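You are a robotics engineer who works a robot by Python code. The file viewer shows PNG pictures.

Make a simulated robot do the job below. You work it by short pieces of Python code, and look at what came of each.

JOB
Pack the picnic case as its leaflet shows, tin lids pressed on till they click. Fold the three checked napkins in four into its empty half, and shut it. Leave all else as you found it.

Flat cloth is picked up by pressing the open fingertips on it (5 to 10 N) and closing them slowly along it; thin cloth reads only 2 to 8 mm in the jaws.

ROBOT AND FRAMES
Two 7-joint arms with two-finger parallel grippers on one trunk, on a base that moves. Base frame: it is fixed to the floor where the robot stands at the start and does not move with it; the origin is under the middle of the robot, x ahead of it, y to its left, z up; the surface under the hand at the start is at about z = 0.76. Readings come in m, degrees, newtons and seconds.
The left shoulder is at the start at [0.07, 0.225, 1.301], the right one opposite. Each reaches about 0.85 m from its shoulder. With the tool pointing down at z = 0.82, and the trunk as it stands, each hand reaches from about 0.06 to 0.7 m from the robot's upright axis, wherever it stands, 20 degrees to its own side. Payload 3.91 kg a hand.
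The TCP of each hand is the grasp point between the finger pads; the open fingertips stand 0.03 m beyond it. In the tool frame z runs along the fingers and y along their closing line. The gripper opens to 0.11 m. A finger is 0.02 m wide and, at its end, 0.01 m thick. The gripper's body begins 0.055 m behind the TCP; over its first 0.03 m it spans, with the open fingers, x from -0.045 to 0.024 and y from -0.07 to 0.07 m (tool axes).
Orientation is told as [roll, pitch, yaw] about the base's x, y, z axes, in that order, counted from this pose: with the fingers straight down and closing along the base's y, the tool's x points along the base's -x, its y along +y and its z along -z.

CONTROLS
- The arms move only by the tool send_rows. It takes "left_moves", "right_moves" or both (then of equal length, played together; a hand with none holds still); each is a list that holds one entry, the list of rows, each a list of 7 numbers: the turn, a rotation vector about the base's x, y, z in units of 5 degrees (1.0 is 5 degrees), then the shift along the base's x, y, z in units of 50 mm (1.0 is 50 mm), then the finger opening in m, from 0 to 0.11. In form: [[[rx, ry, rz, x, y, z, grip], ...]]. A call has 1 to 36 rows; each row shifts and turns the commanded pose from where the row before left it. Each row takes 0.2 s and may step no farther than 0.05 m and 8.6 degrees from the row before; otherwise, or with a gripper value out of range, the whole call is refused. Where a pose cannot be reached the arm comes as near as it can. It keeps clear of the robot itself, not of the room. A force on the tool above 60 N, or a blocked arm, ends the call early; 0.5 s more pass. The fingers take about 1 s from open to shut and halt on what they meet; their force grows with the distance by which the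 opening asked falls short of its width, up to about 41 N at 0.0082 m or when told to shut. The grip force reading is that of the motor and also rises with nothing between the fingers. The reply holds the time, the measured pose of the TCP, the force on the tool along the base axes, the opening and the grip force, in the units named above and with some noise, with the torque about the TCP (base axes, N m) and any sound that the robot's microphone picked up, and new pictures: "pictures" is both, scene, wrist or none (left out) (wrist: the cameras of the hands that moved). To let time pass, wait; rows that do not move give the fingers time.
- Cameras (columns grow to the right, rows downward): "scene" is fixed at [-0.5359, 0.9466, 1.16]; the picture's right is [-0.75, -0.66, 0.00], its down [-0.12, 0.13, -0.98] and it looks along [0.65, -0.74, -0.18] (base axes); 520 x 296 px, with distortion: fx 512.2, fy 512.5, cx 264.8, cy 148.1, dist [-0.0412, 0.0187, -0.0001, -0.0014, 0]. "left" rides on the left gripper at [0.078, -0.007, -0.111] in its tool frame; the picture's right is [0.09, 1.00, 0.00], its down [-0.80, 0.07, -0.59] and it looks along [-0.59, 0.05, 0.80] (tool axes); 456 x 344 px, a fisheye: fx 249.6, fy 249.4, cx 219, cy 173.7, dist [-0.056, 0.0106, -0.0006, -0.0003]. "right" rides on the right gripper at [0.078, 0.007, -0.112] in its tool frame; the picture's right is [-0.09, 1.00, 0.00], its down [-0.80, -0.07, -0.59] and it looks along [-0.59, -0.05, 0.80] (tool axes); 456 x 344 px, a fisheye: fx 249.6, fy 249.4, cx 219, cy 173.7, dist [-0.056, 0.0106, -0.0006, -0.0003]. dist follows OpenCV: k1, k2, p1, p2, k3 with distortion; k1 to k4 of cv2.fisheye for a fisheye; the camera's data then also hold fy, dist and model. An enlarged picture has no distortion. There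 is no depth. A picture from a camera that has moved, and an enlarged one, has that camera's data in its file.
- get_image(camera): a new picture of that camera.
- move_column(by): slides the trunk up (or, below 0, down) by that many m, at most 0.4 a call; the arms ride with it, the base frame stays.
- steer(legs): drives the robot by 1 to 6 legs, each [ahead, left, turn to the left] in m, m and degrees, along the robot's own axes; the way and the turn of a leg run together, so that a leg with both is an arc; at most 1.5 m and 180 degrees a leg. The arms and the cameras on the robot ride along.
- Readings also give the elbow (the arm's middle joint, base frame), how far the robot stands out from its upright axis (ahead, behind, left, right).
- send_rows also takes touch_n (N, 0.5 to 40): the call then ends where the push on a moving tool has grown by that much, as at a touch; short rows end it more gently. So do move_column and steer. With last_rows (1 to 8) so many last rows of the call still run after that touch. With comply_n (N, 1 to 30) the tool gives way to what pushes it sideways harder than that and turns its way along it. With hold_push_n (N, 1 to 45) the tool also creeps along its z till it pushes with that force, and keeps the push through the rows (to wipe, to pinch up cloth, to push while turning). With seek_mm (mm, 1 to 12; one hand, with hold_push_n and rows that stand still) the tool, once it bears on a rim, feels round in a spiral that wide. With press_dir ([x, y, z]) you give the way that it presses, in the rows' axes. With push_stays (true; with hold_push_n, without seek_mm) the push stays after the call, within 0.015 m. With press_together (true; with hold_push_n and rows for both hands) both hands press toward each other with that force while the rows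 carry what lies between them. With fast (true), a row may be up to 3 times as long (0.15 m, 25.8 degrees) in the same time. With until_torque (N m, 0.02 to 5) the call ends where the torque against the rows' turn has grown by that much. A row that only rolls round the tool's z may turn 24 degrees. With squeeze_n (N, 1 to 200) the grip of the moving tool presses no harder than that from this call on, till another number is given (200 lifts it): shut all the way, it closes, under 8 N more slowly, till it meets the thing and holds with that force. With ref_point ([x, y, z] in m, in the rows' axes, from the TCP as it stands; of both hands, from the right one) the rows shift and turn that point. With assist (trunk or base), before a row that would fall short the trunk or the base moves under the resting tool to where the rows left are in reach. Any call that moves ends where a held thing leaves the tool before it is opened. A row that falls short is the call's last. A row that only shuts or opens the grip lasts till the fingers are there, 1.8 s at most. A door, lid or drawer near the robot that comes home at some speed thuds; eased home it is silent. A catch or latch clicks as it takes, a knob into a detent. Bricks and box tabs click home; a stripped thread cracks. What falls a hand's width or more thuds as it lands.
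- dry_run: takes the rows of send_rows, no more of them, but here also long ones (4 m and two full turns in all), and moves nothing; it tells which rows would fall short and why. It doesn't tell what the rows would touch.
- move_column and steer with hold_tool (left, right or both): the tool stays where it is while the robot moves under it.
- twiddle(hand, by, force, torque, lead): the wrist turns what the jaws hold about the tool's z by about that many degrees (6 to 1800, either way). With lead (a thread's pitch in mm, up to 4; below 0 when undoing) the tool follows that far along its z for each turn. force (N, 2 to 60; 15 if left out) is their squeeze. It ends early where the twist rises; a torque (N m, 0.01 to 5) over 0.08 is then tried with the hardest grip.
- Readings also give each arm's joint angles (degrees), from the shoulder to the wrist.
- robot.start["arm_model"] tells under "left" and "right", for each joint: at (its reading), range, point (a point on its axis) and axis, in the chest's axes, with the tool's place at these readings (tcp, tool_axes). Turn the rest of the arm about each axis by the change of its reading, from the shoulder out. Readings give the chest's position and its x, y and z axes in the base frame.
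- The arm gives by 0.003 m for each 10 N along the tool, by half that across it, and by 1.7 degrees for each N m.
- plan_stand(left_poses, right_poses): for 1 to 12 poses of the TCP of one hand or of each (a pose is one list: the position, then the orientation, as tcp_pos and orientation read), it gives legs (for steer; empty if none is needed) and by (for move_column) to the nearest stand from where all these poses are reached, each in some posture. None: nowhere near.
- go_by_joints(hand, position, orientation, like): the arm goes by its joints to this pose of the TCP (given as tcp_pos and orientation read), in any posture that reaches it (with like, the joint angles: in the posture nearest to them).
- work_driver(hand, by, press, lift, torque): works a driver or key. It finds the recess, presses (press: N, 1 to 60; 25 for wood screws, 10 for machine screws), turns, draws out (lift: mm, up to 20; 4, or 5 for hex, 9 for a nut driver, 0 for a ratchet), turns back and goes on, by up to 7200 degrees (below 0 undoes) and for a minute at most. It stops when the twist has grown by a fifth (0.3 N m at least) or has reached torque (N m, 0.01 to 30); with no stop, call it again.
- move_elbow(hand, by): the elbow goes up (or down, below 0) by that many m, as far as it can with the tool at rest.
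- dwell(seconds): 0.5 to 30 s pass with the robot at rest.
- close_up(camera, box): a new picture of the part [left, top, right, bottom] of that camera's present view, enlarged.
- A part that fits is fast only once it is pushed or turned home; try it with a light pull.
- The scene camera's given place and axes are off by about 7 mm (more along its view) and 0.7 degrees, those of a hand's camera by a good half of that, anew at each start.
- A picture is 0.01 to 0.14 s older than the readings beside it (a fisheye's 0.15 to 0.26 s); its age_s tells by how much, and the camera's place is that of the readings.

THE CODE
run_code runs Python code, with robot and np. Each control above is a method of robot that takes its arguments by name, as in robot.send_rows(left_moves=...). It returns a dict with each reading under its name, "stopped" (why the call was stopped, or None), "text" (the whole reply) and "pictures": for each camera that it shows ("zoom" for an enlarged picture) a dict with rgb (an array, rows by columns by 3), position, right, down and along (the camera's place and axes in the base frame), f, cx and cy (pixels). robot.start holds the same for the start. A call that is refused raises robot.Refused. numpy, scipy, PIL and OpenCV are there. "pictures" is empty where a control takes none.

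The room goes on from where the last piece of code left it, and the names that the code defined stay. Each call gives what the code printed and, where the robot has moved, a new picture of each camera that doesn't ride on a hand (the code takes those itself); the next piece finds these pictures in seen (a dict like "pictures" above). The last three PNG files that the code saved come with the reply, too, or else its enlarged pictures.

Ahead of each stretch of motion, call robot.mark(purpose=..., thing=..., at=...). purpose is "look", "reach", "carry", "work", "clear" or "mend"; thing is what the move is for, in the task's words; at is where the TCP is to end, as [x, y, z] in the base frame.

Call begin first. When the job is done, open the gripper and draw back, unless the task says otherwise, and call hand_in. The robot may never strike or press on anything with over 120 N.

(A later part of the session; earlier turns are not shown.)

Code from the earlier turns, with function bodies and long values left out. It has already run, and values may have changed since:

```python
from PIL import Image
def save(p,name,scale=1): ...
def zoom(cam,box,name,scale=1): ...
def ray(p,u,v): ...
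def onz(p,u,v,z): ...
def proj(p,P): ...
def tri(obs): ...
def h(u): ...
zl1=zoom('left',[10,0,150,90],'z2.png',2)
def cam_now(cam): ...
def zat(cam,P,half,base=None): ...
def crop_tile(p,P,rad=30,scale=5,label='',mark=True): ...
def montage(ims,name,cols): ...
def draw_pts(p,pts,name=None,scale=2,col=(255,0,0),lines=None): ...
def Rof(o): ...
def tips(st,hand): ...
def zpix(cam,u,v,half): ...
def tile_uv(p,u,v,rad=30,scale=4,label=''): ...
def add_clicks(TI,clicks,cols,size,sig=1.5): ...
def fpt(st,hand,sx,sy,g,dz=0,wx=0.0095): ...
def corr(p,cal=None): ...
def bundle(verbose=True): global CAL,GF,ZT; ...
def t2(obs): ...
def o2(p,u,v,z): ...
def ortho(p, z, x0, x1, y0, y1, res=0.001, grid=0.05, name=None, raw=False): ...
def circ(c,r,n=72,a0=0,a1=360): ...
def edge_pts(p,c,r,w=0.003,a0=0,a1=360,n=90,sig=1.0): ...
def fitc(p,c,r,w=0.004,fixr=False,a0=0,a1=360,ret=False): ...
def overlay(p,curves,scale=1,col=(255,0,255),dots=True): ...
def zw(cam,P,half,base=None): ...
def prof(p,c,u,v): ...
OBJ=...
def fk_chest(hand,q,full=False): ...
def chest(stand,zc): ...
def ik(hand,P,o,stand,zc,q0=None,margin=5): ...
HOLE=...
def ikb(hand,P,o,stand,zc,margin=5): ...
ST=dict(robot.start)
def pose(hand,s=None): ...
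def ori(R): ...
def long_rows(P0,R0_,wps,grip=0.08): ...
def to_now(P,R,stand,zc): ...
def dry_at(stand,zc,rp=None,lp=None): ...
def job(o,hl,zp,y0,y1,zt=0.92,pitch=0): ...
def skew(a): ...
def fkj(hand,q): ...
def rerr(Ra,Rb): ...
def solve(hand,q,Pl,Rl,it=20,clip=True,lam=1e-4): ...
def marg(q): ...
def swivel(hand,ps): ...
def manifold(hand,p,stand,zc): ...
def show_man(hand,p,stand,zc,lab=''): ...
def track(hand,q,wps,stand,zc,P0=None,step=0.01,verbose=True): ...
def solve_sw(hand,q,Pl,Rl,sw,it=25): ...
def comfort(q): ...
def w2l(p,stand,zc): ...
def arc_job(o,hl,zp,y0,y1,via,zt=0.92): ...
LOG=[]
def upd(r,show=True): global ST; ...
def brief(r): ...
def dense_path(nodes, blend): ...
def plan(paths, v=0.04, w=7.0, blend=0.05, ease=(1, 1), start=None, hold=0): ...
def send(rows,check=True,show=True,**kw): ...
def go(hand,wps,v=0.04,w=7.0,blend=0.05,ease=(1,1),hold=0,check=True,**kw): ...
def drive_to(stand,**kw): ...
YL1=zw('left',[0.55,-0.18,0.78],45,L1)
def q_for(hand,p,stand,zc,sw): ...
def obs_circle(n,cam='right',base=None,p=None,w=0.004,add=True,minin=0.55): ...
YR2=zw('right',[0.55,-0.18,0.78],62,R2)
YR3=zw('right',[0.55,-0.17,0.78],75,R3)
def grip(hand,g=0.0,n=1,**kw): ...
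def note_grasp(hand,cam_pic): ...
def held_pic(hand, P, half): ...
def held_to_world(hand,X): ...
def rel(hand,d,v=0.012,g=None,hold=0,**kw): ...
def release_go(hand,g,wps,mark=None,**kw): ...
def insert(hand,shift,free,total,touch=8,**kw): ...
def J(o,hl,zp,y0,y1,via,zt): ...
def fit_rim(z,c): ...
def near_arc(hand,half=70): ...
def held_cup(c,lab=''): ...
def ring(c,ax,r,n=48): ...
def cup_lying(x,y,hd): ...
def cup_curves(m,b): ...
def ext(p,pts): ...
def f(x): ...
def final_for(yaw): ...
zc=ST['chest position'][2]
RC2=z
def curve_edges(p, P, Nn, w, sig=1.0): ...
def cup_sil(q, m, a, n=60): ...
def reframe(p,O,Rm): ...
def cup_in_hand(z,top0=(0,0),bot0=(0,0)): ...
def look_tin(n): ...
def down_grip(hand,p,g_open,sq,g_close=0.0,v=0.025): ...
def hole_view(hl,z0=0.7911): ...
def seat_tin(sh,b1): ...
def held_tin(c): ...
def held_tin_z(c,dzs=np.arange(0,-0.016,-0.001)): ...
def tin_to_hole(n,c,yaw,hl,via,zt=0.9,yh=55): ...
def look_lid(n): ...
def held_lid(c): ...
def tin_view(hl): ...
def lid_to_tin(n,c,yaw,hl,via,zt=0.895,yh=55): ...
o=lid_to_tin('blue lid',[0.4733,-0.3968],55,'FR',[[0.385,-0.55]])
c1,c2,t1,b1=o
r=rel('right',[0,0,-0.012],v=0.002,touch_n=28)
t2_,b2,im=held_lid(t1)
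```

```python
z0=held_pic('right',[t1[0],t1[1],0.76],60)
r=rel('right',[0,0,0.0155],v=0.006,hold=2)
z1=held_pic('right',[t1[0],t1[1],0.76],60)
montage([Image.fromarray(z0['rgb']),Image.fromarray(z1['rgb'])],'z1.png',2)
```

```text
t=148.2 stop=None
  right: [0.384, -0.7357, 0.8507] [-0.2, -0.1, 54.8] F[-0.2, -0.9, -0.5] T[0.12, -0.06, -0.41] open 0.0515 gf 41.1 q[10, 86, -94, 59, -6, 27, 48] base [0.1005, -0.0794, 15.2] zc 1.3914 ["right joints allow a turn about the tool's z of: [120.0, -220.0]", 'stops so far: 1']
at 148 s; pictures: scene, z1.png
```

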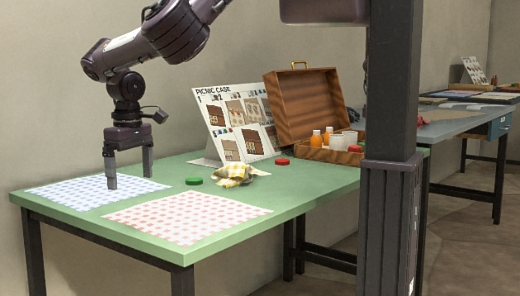

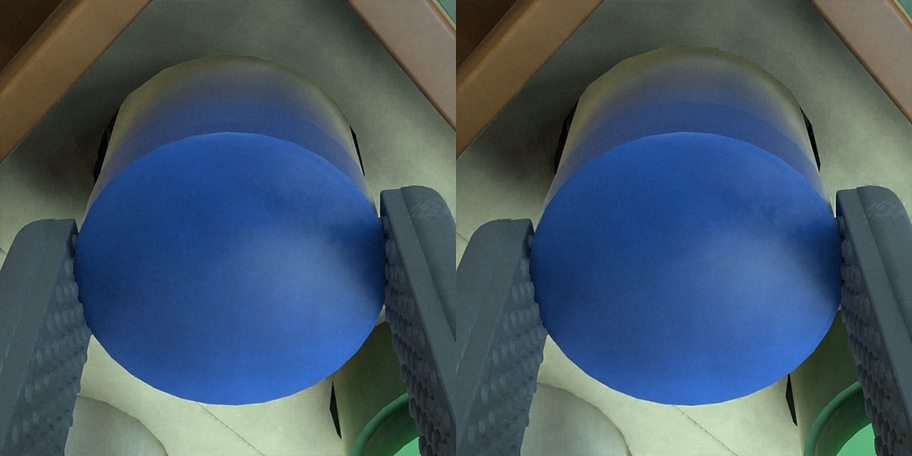

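```python
def finish_lid(next_wps,blend,mark):
    robot.mark(purpose='clear',thing=mark[0],at=[float(a) for a in next_wps[0][:3]])
    send({'right':[[0,0,0,0,0,-0.0045/.05,0.0],[0,0,0,0,0,0,0.0],[0,0,0,0,0,0,0.062]]},check=False)
    robot.mark(purpose='reach',thing=mark[1],at=[float(a) for a in mark[2]])
    return go('right',next_wps,blend=blend,hold=1)
P,_=pose('right')
OBJ['lidR']=[0.5701,-0.4228]
wps=[[P[0],P[1],0.895,0,0,55,0.062],[0.39,-0.55,0.895,0,0,55,0.07],OBJ['lidR']+[0.865,0,0,55,0.078],OBJ['lidR']+[0.835,0,0,55]]
finish_lid(wps,[0,0.022,0.06,0.04,0],('blue lid','red lid',OBJ['lidR']+[0.792]))
cL,rL=look_lid('lidR')
```

```text
t=149.1 stop=None
  right: [0.3842, -0.7362, 0.8463] [0.0, -0.1, 54.8] F[-0.7, -1.0, 0.8] T[0.12, -0.12, -0.32] open 0.0624 gf 0.0 q[10, 85, -94, 58, -6, 27, 48] base [0.1005, -0.0793, 15.2] zc 1.3915 ["right joints allow a turn about the tool's z of: [130.0, -220.0]", 'stops so far: 1']
t=152.4 stop=None
  right: [0.5693, -0.4224, 0.8347] [-0.2, -0.1, 55.1] F[-0.3, -0.8, 2.0] T[0.04, -0.08, -0.17] open 0.0764 gf 0.1 q[32, 68, -72, 79, -49, -12, 53] base [0.1005, -0.0793, 15.2] zc 1.3914 ["right joints allow a turn about the tool's z of: [130.0, -250.0]", 'stops so far: 1']
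lidR [ 0.5702 -0.4243  0.774 ] 0.0261 0.98
at 152 s; pictures: scene, z2.png, z1.png
```

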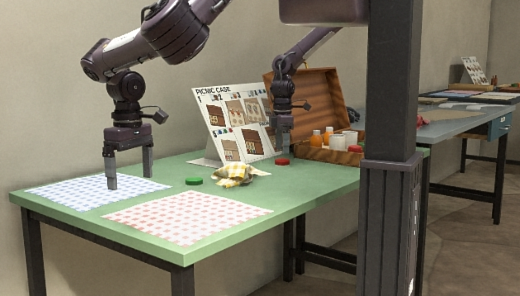

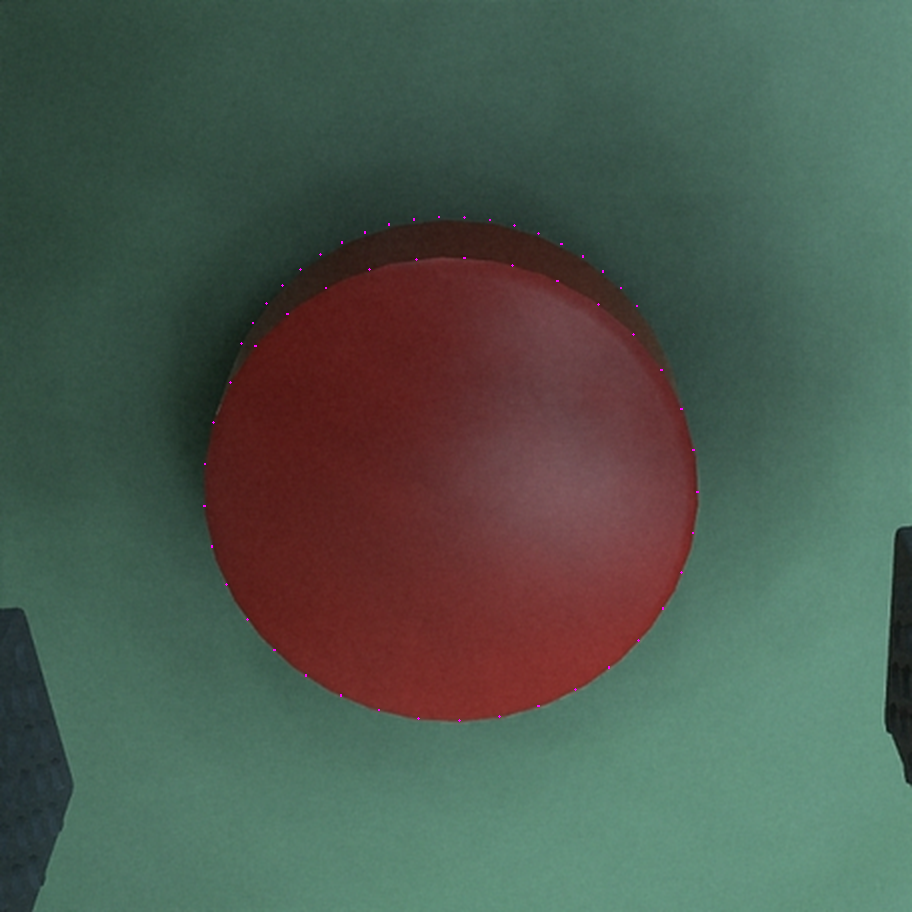

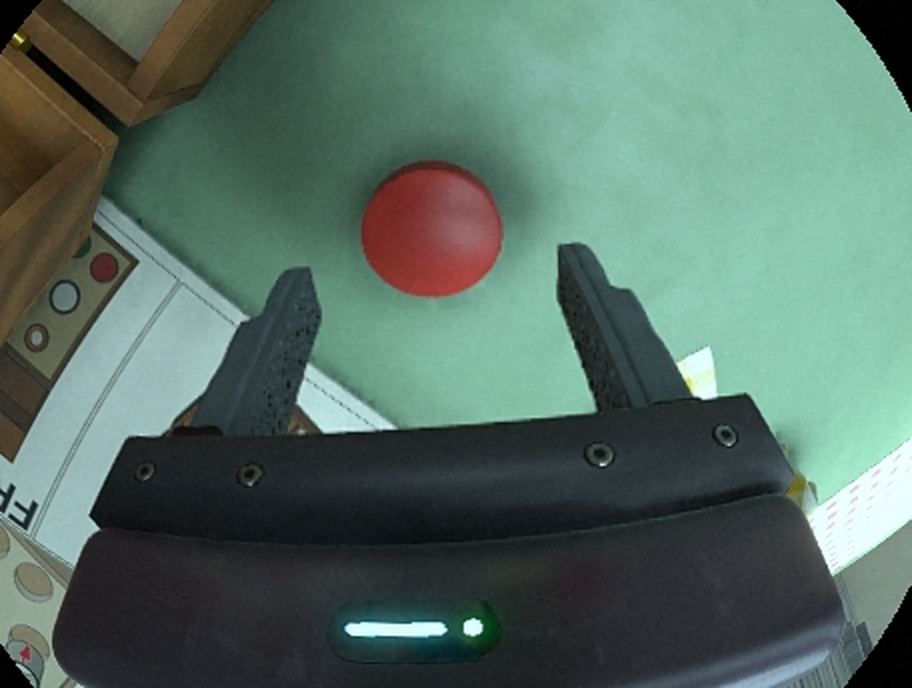

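```python
o=lid_to_tin('red lid',[0.5704,-0.424],55,'FL',[],zt=0.895)
```

```text
t=154.9 stop=None
  right: [0.5707, -0.4235, 0.7929] [0.3, -0.1, 55.1] F[-0.8, 0.4, -0.5] T[-0.08, -0.09, -0.06] open 0.0517 gf 40.9 q[30, 62, -73, 69, -46, -10, 49] base [0.1005, -0.0793, 15.2] zc 1.3914 ["right joints allow a turn about the tool's z of: [360.0, -250.0]", 'stops so far: 1']
lid top [ 0.5712 -0.4232  0.7738] 0.0265 0.88 dz 0.0009 rim [ 0.5714 -0.423   0.7602] 1.0
t=157.8 stop=None
  right: [0.3775, -0.5901, 0.8823] [-0.2, 0.1, 55.1] F[-1.4, 0.0, 0.5] T[-0.03, -0.09, -0.13] open 0.0515 gf 40.0 q[10, 100, -87, 97, -13, 3, 50] base [0.1005, -0.0793, 15.2] zc 1.3914 ["right joints allow a turn about the tool's z of: [120.0, -220.0]", 'stops so far: 1']
lid top [ 0.5713 -0.4231  0.7738] 0.0264 0.84 dz 0.0006 rim [ 0.5714 -0.423   0.7602] 0.89
FL shoulder [ 0.3777 -0.5895  0.814 ] 0.93 top [ 0.3778 -0.5895  0.823 ] 0.94
shift [-0.0004  0.0004 -0.0492] [-0.0004  0.0004 -0.0402] [-0.0006  0.0004 -0.0266]
at 158 s; pictures: scene, z1.png, z2.png
```

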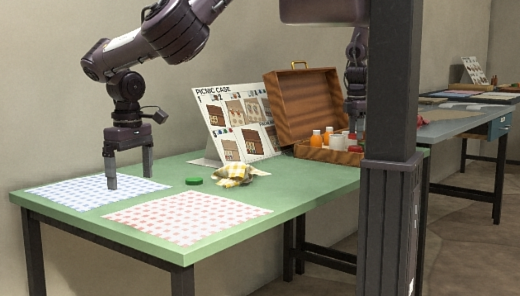

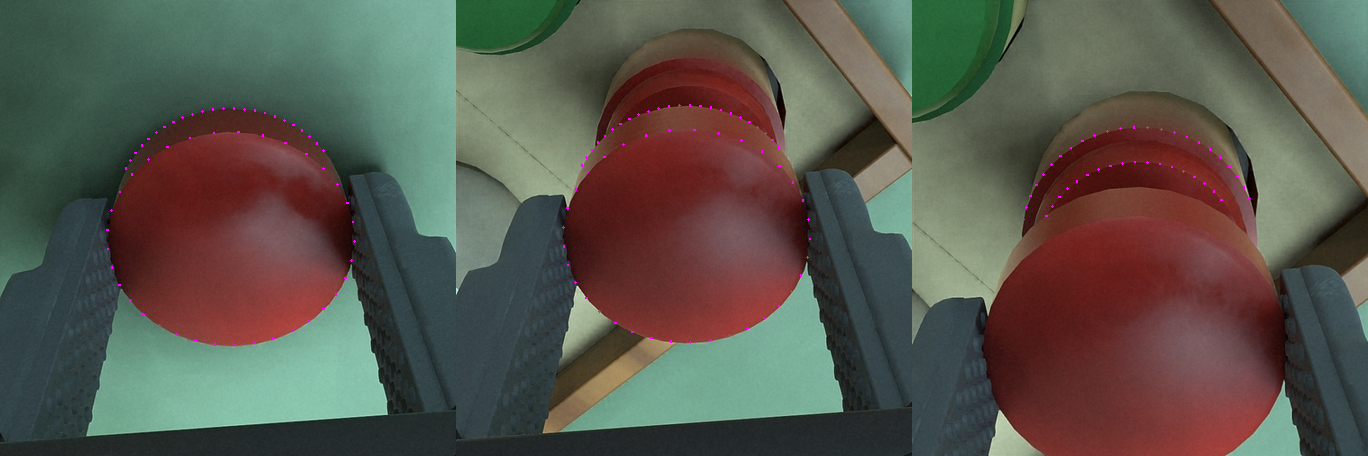

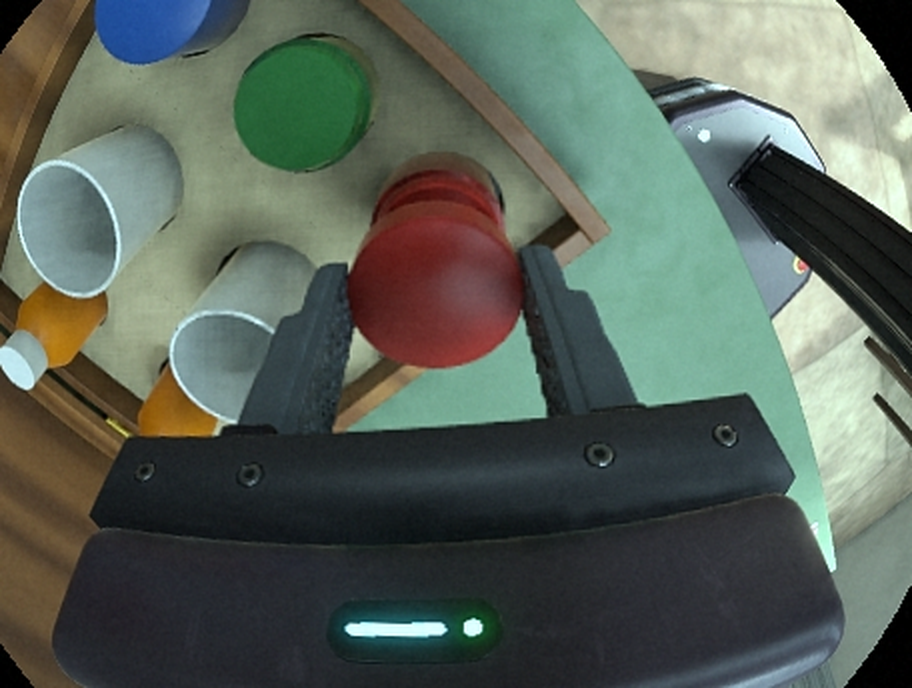

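```python
def press_lid(n,hl,o):
    c1,c2,t1,b1=o;sh=c2-held_to_world('right',t1)
    insert('right',sh[:2],0.02,0.041,touch=7)
    zr=held_to_world('right',b1)[2];print('rim at',zr);assert zr<0.8185
    robot.mark(purpose='work',thing=n,at=HOLE[hl]+[0.846])
    zc0=ST['right_tcp_pos'][2]
    r=rel('right',[0,0,-0.012],v=0.002,touch_n=30)
    zh=ST['right_tcp_pos'][2];print('rim at',held_to_world('right',b1)[2])
    assert any('snap' in l['text'] or 'click' in l['text'] for l in LOG[-2:]) and not r['stopped']
    z0=held_pic('right',[t1[0],t1[1],0.76],60)
    r=rel('right',[0,0,zh+0.0045-(zc0-0.012)],v=0.006,hold=2)
    z1=held_pic('right',[t1[0],t1[1],0.76],60)
    montage([Image.fromarray(z0['rgb']),Image.fromarray(z1['rgb'])],'z1.png',2)
press_lid('red lid','FL',o)
```

```text
t=160.1 stop=stopped in row 5 (right hand): the force on the tool changed by as much as was asked; the commanded pose now lies on the row's line, as far along as the tool got
  right: [0.3778, -0.5893, 0.847] [-0.1, 0.1, 55.1] F[-2.8, 2.3, 0.6] T[-0.27, -0.26, 0.02] open 0.0515 gf 39.9 q[9, 94, -87, 91, -12, 2, 50] base [0.1005, -0.0793, 15.2] zc 1.3913 ["right joints allow a turn about the tool's z of: [120.0, -220.0]", 'stops so far: 1', "stopped in row 5 (right hand): the force on the tool changed by as much as was asked; the commanded pose now lies on the row's line, as far along as the tool got"]
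rim at 0.814299915314336
t=161.7 stop=None
  right: [0.3775, -0.5892, 0.8444] [-0.5, 0.2, 55.2] F[-2.9, 3.1, 25.9] T[-0.35, -0.13, 0.09] open 0.0515 gf 40.3 q[9, 93, -87, 90, -12, 2, 49] base [0.1005, -0.0793, 15.2] zc 1.3916 ["right joints allow a turn about the tool's z of: [120.0, -220.0]", 'heard: snap', 'stops so far: 1']
rim at 0.8117029399834357
t=162.7 stop=None
  right: [0.3772, -0.5889, 0.8484] [-0.3, 0.1, 55.1] F[-1.6, -0.1, 0.0] T[-0.05, -0.22, 0.06] open 0.0515 gf 39.7 q[9, 94, -87, 91, -12, 2, 50] base [0.1005, -0.0793, 15.2] zc 1.3913 ["right joints allow a turn about the tool's z of: [120.0, -220.0]", 'stops so far: 1']
at 163 s; pictures: scene, z1.png
```

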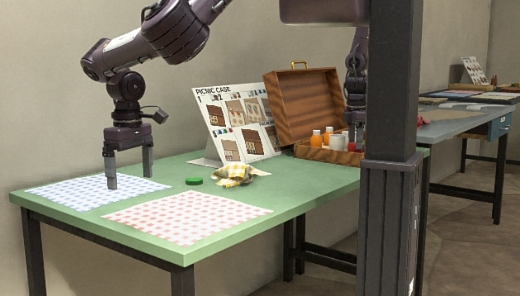

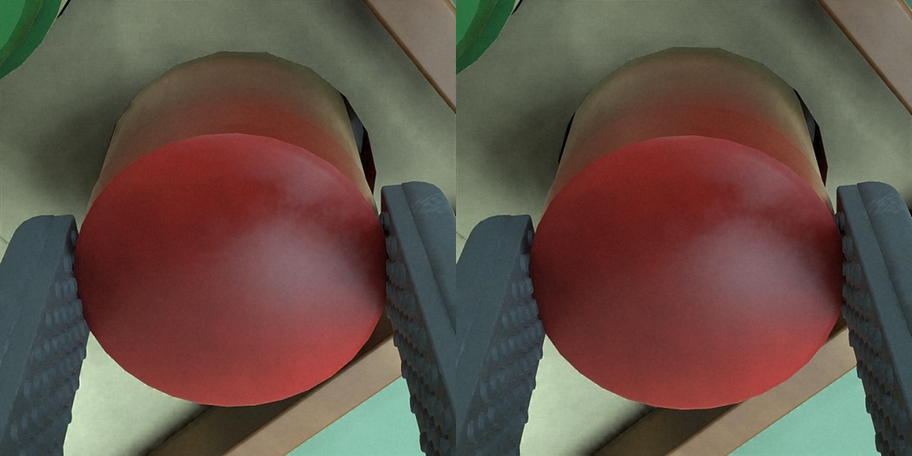

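```python
P,_=pose('right')
OBJ['lidG']=[0.6066,-0.0475]
wps=[[P[0],P[1],0.89,0,0,55,0.062],[0.52,-0.28,0.885,0,0,50,0.078],OBJ['lidG']+[0.865,0,0,45,0.078],OBJ['lidG']+[0.835,0,0,45]]
finish_lid(wps,[0,0.022,0.15,0.04,0],('red lid','green lid',OBJ['lidG']+[0.792]))
cL,rL=look_lid('lidG')
```

```text
t=163.8 stop=None
  right: [0.3778, -0.5896, 0.8439] [-0.2, 0.1, 55.1] F[-2.1, 0.4, 0.4] T[-0.11, -0.38, 0.08] open 0.0624 gf 0.1 q[9, 93, -87, 90, -12, 2, 50] base [0.1005, -0.0793, 15.2] zc 1.3913 ["right joints allow a turn about the tool's z of: [120.0, -220.0]", 'stops so far: 1']
t=168.6 stop=None
  right: [0.6062, -0.0468, 0.8342] [-0.3, 0.0, 44.9] F[-1.0, 0.0, 1.3] T[-0.13, 0.03, -0.16] open 0.0775 gf 0.0 q[47, 16, -70, 54, -66, -36, 83] base [0.1005, -0.0793, 15.2] zc 1.3911 ["right joints allow a turn about the tool's z of: [210.0, -300.0]", 'stops so far: 1']
lidG [ 0.6058 -0.0484  0.774 ] 0.0261 0.96
at 169 s; pictures: scene, z2.png, z1.png
```

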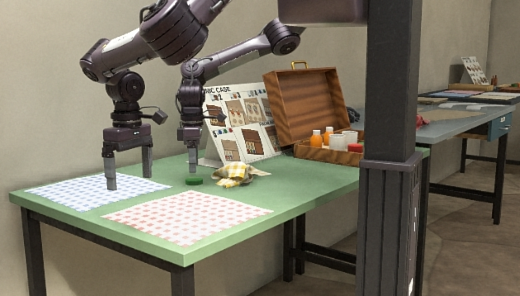

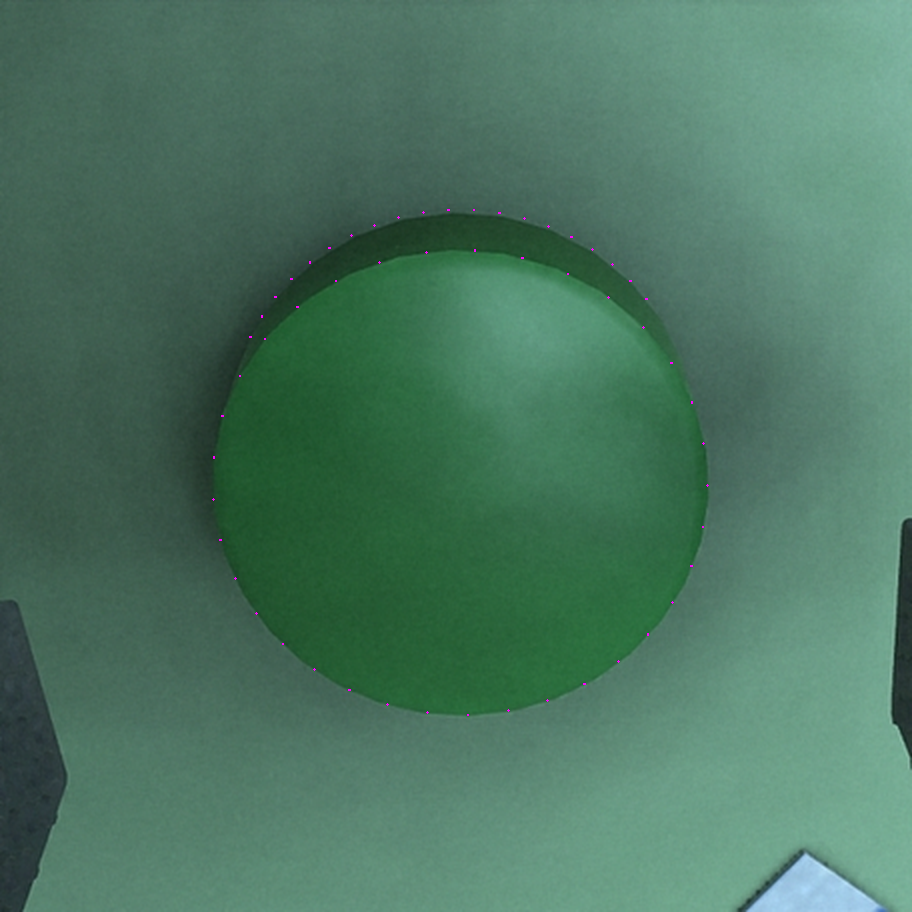

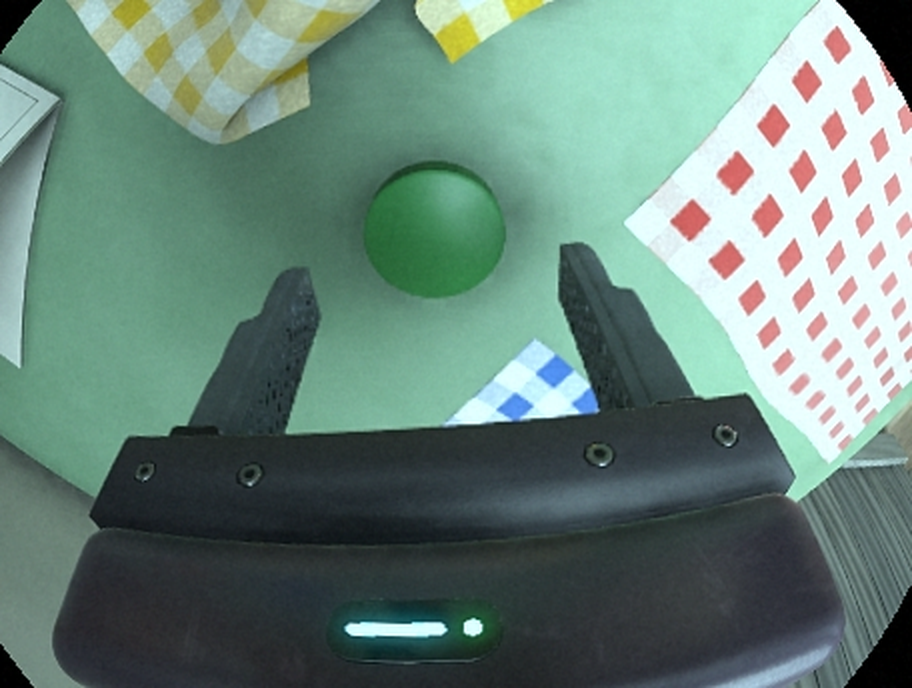

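```python
YR4=zpix('right',150,20,100)
o=lid_to_tin('green lid',[0.6061,-0.048],45,'FM',[[0.38,-0.52]],zt=0.893)
```

```text
t=171.3 stop=None
  right: [0.6065, -0.0483, 0.7927] [0.2, 0.2, 45.0] F[-0.3, -0.7, 2.6] T[0.03, 0.05, -0.11] open 0.0515 gf 40.7 q[45, 11, -72, 43, -58, -32, 75] base [0.1005, -0.0793, 15.2] zc 1.3911 ["right joints allow a turn about the tool's z of: [200.0, -300.0]", 'stops so far: 1']
lid top [ 0.607  -0.0481  0.7738] 0.0262 0.91 dz -0.0003 rim [ 0.6072 -0.048   0.7602] 0.97
t=177.2 stop=None
  right: [0.3814, -0.6626, 0.8824] [0.2, 0.0, 54.9] F[-3.4, -0.7, 1.9] T[-0.01, -0.42, -0.24] open 0.0515 gf 41.1 q[5, 98, -85, 84, -10, 14, 48] base [0.1005, -0.0793, 15.2] zc 1.3906 ["right joints allow a turn about the tool's z of: [120.0, -220.0]", 'stops so far: 1']
lid top [ 0.607  -0.048   0.7738] 0.0262 0.88 dz -0.0003 rim [ 0.6072 -0.0479  0.7602] 0.87
FM shoulder [ 0.3811 -0.6606  0.814 ] 0.82 top [ 0.3811 -0.6606  0.823 ] 0.93
shift [-0.0008  0.0016 -0.0495] [-0.0008  0.0016 -0.0405] [-0.001   0.0014 -0.0269]
at 177 s; pictures: scene, z1.png, z2.png
```

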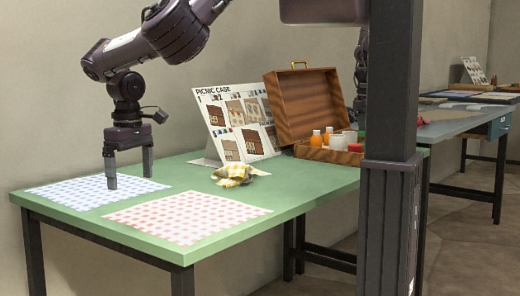

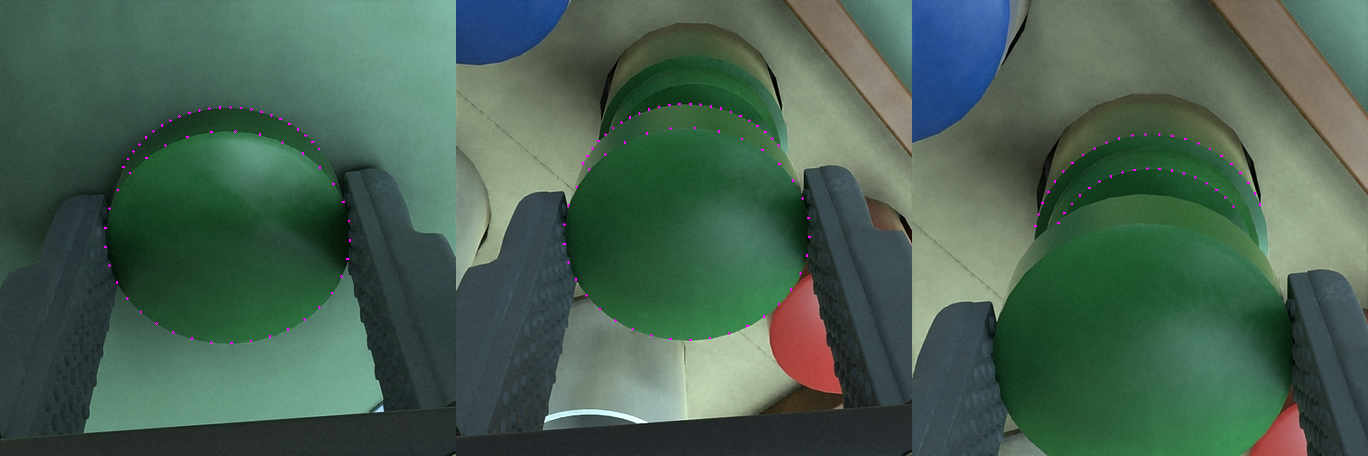

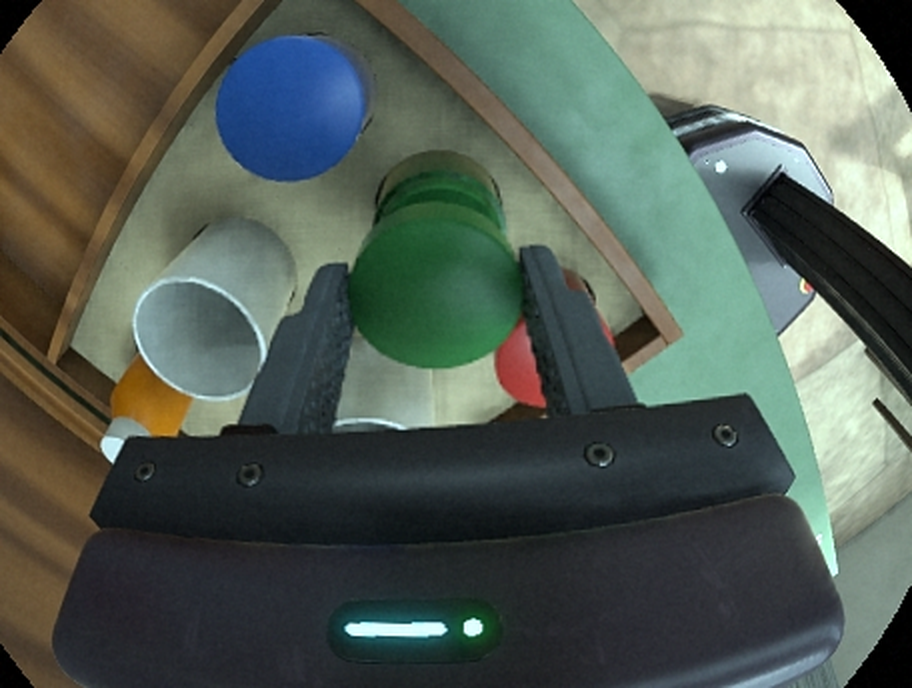

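```python
press_lid('green lid','FM',o)
montage([Image.fromarray(p['rgb']) for p in (zl1,YL1,YR2,YR3,YR4,RC2)],'z2.png',3)
ortho(YR3,0.765,0.44,0.66,-0.32,-0.05,0.0003,0.02,name='z3.png')
```

```text
t=179.5 stop=stopped in row 5 (right hand): the force on the tool changed by as much as was asked; the commanded pose now lies on the row's line, as far along as the tool got
  right: [0.3812, -0.6613, 0.8475] [0.2, 0.1, 54.9] F[-2.7, -1.8, 1.4] T[-0.09, -0.29, -0.19] open 0.0515 gf 40.9 q[5, 92, -85, 77, -10, 14, 48] base [0.1005, -0.0793, 15.2] zc 1.3905 ["right joints allow a turn about the tool's z of: [120.0, -220.0]", 'stops so far: 1', "stopped in row 5 (right hand): the force on the tool changed by as much as was asked; the commanded pose now lies on the row's line, as far along as the tool got"]
rim at 0.8150014202990614
t=181.0 stop=None
  right: [0.3807, -0.6614, 0.8448] [-0.1, 0.2, 54.9] F[-2.1, 0.6, 22.0] T[-0.18, -0.13, -0.04] open 0.0515 gf 40.6 q[5, 90, -85, 76, -10, 14, 48] base [0.1005, -0.0793, 15.2] zc 1.3908 ["right joints allow a turn about the tool's z of: [120.0, -220.0]", 'heard: snap', 'stops so far: 1']
rim at 0.8123014276248349
t=182.0 stop=None
  right: [0.3809, -0.6611, 0.8489] [0.0, 0.2, 54.9] F[-1.0, -1.7, 0.9] T[-0.56, -0.34, -0.17] open 0.0515 gf 40.0 q[5, 92, -85, 78, -10, 14, 48] base [0.1005, -0.0793, 15.2] zc 1.3905 ["right joints allow a turn about the tool's z of: [120.0, -220.0]", 'stops so far: 1']
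at 182 s; pictures: scene, z1.png, z2.png, z3.png
```

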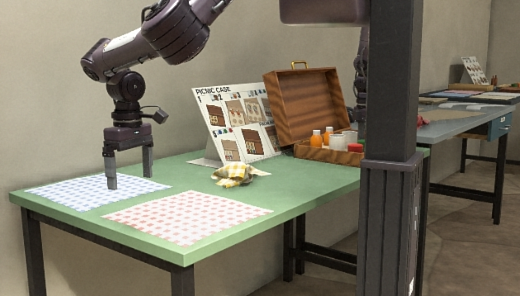

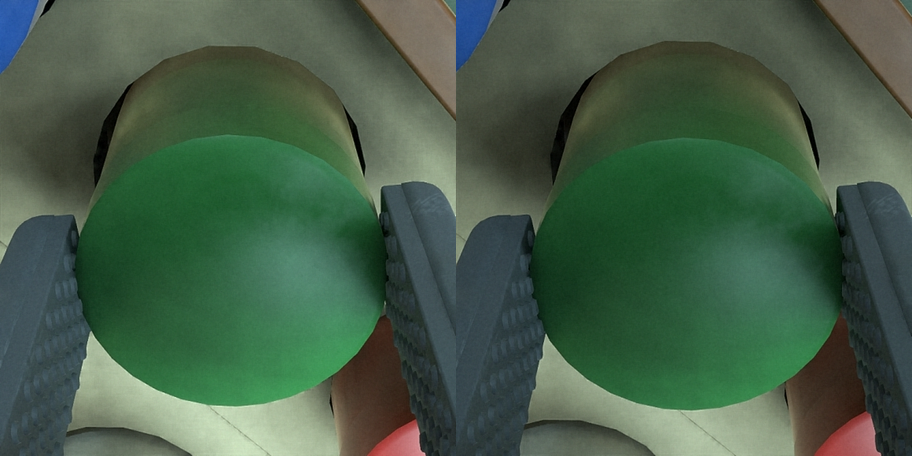

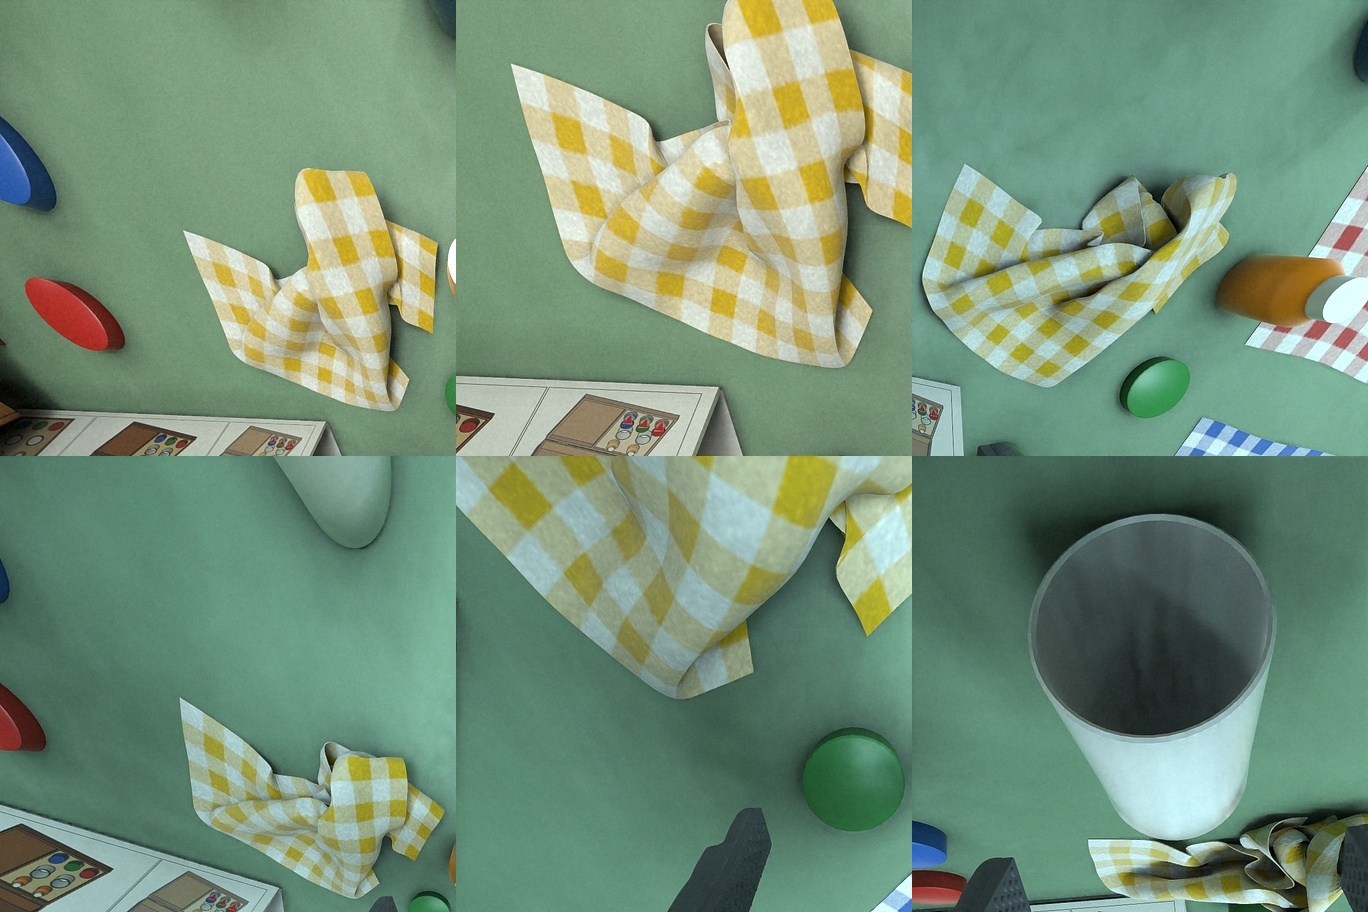

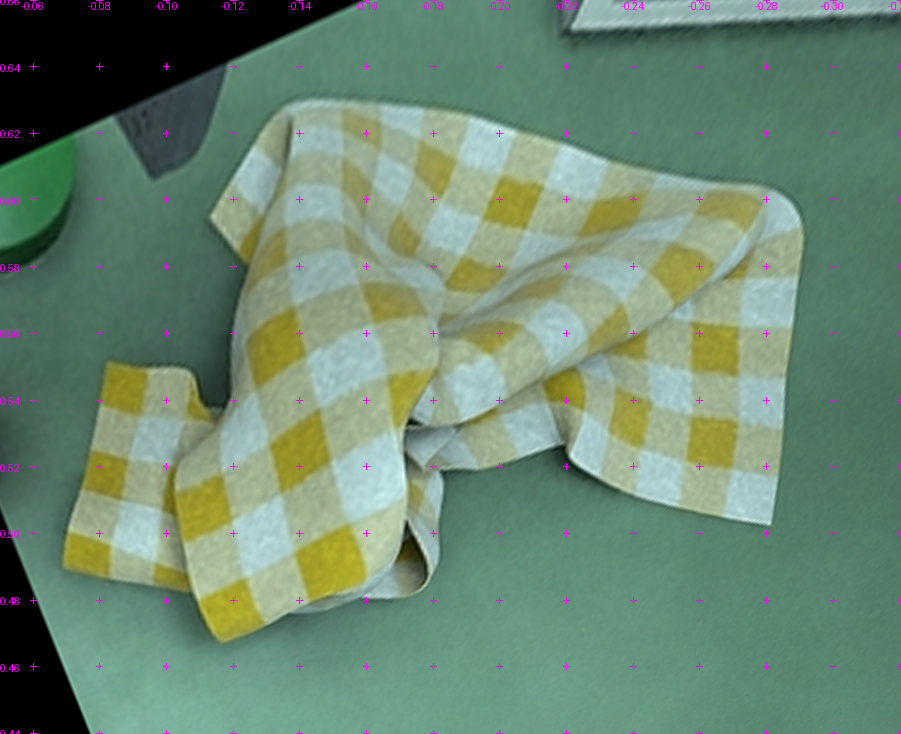

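```python
for n,(u,v) in dict(b_nr=(626,207),b_nl=(287,303),b_fl=(72,223),b_fr=(402,150),r_fr=(693,220),r_fl=(358,318),r_nl=(671,432),r_nr=(998,296),t_nl=(668,455),t_fl=(17,228)).items():
    print(n,o2(zc if isinstance(zc,dict) else globals().get('zc_pic',None) or zpix('scene',145,210,140),u,v,0.7605) if False else '')
    break
S=cam_now('scene');S['cam']='scene'
zN=zpix('scene',145,215,140)
ortho(zN,0.7605,0.18,1.0,-0.1,0.4,0.0008,0.05,name='z1.png')
save(zN,'z2.png',2)
bb=cam_now('right');bb['cam']='right'
ortho(bb,0.25,-0.35,0.35,-0.5,0.3,0.001,0.1,name='z3.png')
```

```text
b_nr
at 182 s; pictures: z1.png, z2.png, z3.png
```

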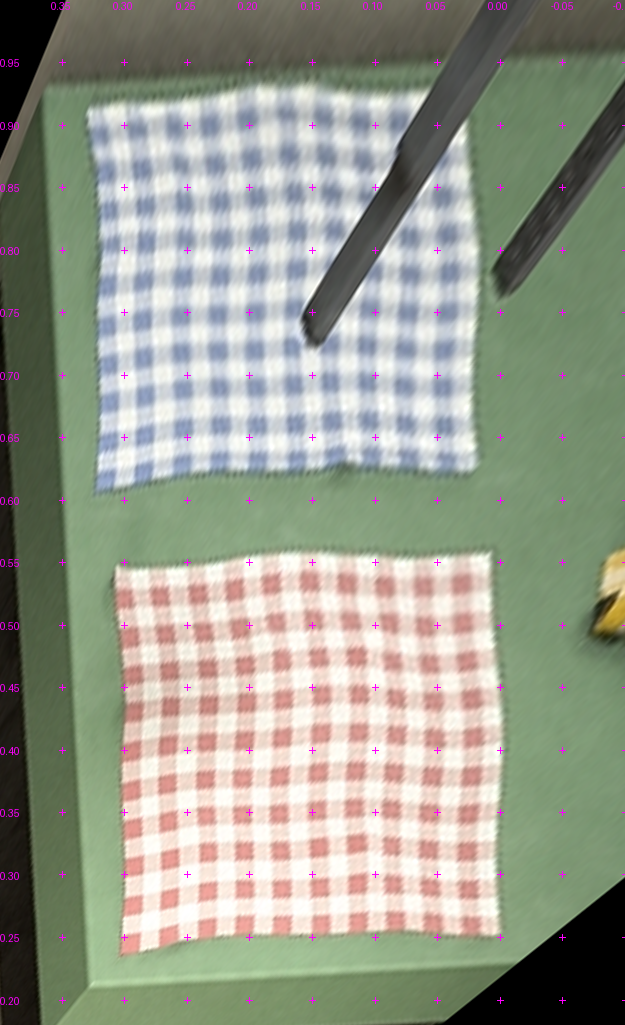

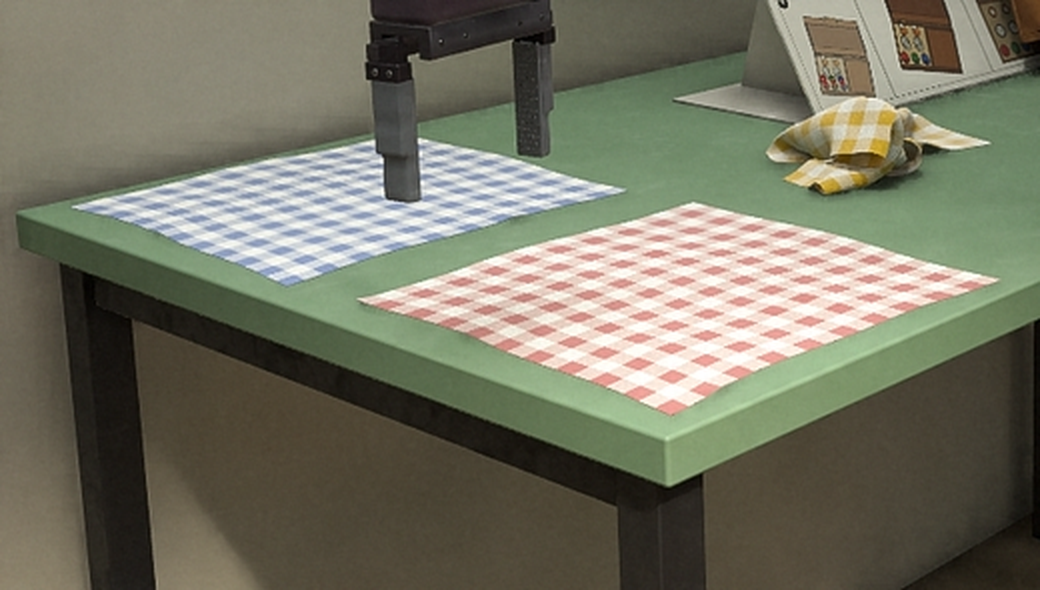

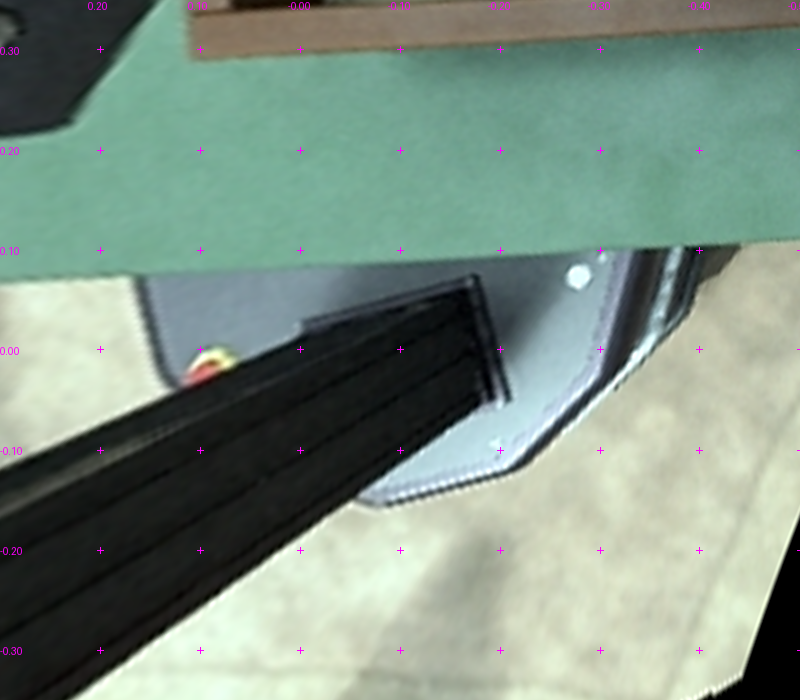

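```python
L3=cam_now('left');L3['cam']='left'
RED=dict(nr=np.array([0.2503,0.003]),fr=np.array([0.554,0.0106]),fl=np.array([0.5391,0.3127]),nl=np.array([0.2375,0.303]))
def tcp_from_tip(tip,o,xoff=0.0):
    R=Rof(o);return list(np.array(tip)-R[:,2]*0.03-R[:,0]*xoff)+list(o)
def fold_path(p0,p1,yaw,pitch_end=-50,H=0.11,z1=0.77):
    # p0,p1: xy of the fingertip's trailing corner at start and end
    out=[]
    for s,hh,pf in ((0.2,0.072/0.11,0.25),(0.5,1.0,0.6),(0.8,0.72,0.9),(1.0,None,1.0)):
        xy=p0+(p1-p0)*s;z=z1 if hh is None else 0.761+H*hh
        out.append(tcp_from_tip([xy[0],xy[1],z],[0,pitch_end*pf,yaw],0.01))
    return out
for S3,zc3 in (((-0.025,0.145,2),1.35),((-0.025,0.145,2),1.31)):
    print(S3,zc3)
    for hand,p0,p1 in (('right',np.array([0.534,0.062]),np.array([0.271,0.055])),('left',np.array([0.522,0.26]),np.array([0.262,0.252]))):
        seq=[[p0[0]+0.01,p0[1],0.83,0,0,2],[p0[0]+0.01,p0[1],0.791,0,0,2]]+fold_path(p0,p1,2)
        if hand=='right': seq=[[0.35,-0.15,0.88,0,0,20]]+seq
        track(hand,ST[hand+'_joint angles'],seq,S3,zc3)
        print(dry_at(S3,zc3,**{('rp' if hand=='right' else 'lp'):seq})['text'])
```

```text
(-0.025, 0.145, 2) 1.35
[ 0.35 -0.15  0.88  0.    0.   20.  ] err 0 marg 14 sw 95 [ 33.  65. -62. 104. -70. -26. 100.] [ 0.15 -0.34  1.24]
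[0.54 0.06 0.83 0.   0.   2.  ] err 0 marg 8 sw 89 [ 56.   5. -67.  30. -67. -31. 101.] [ 0.31 -0.08  1.19]
[0.54 0.06 0.79 0.   0.   2.  ] err 0 marg 8 sw 135 [ 56.  -4. -66.  10. -57. -27.  88.] [ 0.3  -0.03  1.19]
[  0.48   0.06   0.86   0.   -12.5    2.  ] err 0 marg 19 sw 76 [ 49.  27. -73.  77. -65. -41. 123.] [ 0.27 -0.19  1.17]
[  0.4    0.06   0.9    0.   -30.     2.  ] err 0 marg 20 sw 74 [ 44.  43. -84. 111. -43. -63. 125.] [ 0.22 -0.26  1.18]
[  0.31   0.06   0.87   0.   -45.     2.  ] err 0 marg 1 sw 106 [  73.   20. -146.  115.   -7.  -81.  148.] [ 0.33 -0.16  1.25]
[  0.25   0.05   0.8    0.   -50.     2.  ] err 13 marg 1 sw 92 [  57.    9. -146.  100.  -26.  -90.  171.] [ 0.3  -0.1   1.18]
right hand would fall short: row 7 (row 7: joint 3, 7 at its end (1 is at the shoulder); short by 0.035 m and 2.0 degrees; another posture of the arm reaches the last pose; with assist the robot looks for a place from which the rows are in reach)
[0.53 0.26 0.83 0.   0.   2.  ] err 0 marg 4 sw 68 [ 50.   5. -50.  33. -65. -47.  93.] [0.28 0.39 1.17]
[0.53 0.26 0.79 0.   0.   2.  ] err 0 marg 19 sw 82 [ 51.  -0. -52.  21. -55. -42.  83.] [0.28 0.37 1.17]
[  0.47   0.26   0.86   0.   -12.5    2.  ] err 0 marg 17 sw 56 [ 36.  22. -53.  77. -67. -55. 112.] [0.21 0.48 1.13]
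[  0.39   0.26   0.9    0.   -30.     2.  ] err 0 marg 18 sw 61 [ 31.  42. -72. 112. -37. -68. 111.] [0.16 0.56 1.15]
[  0.3    0.25   0.87   0.   -45.     2.  ] err 0 marg 1 sw 101 [  71.   21. -146.  115.    5.  -82.  136.] [0.3  0.48 1.24]
[  0.25   0.25   0.8    0.   -50.     2.  ] err 10 marg 1 sw 90 [  57.    8. -146.  100.  -26.  -90.  171.] [0.28 0.41 1.17]
left hand would fall short: row 6 (row 6: joint 3, 7 at its end (1 is at the shoulder); short by 0.035 m and 2.0 degrees; another posture of the arm reaches the last pose; with assist the robot looks for a place from which the rows are in reach)
(-0.025, 0.145, 2) 1.31
[ 0.35 -0.15  0.88  0.    0.   20.  ] err 0 marg 8 sw 94 [ 35.  67. -58. 109. -76. -24. 105.] [ 0.15 -0.34  1.21]
[0.54 0.06 0.83 0.   0.   2.  ] err 0 marg 1 sw 84 [ 58.  10. -66.  40. -74. -32. 109.] [ 0.31 -0.1   1.16]
[0.54 0.06 0.79 0.   0.   2.  ] err 0 marg 12 sw 91 [ 57.   5. -68.  30. -67. -30. 102.] [ 0.31 -0.08  1.15]
[  0.48   0.06   0.86   0.   -12.5    2.  ] err 0 marg 10 sw 72 [ 49.  27. -66.  82. -74. -44. 128.] [ 0.27 -0.19  1.14]
[  0.4    0.06   0.9    0.   -30.     2.  ] err 0 marg 10 sw 69 [ 41.  42. -73. 115. -62. -65. 136.] [ 0.22 -0.25  1.14]
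[  0.31   0.06   0.87   0.   -45.     2.  ] err 0 marg 3 sw 101 [  76.   26. -144.  123.    0.  -83.  136.] [ 0.32 -0.19  1.23]
[  0.25   0.05   0.8    0.   -50.     2.  ] err 5 marg 1 sw 92 [  62.   12. -146.  109.  -27.  -93.  171.] [ 0.31 -0.12  1.16]
every row is in reach
[0.53 0.26 0.83 0.   0.   2.  ] err 0 marg 1 sw 65 [ 51.   7. -49.  41. -75. -48. 102.] [0.28 0.41 1.13]
[0.53 0.26 0.79 0.   0.   2.  ] err 0 marg 11 sw 70 [ 51.   5. -52.  33. -66. -45.  94.] [0.28 0.39 1.13]
[  0.47   0.26   0.86   0.   -12.5    2.  ] err 0 marg 5 sw 55 [ 38.  21. -49.  81. -79. -57. 121.] [0.22 0.48 1.09]
[  0.39   0.26   0.9    0.   -30.     2.  ] err 0 marg 5 sw 56 [ 28.  38. -59. 115. -61. -71. 124.] [0.15 0.55 1.1 ]
[  0.3    0.25   0.87   0.   -45.     2.  ] err 0 marg 5 sw 97 [  74.   26. -142.  123.    0.  -84.  134.] [0.29 0.51 1.22]
[  0.25   0.25   0.8    0.   -50.     2.  ] err 2 marg 1 sw 91 [  62.   11. -146.  109.  -27.  -93.  171.] [0.29 0.43 1.16]
every row is in reach
at 182 s; pictures: scene
```

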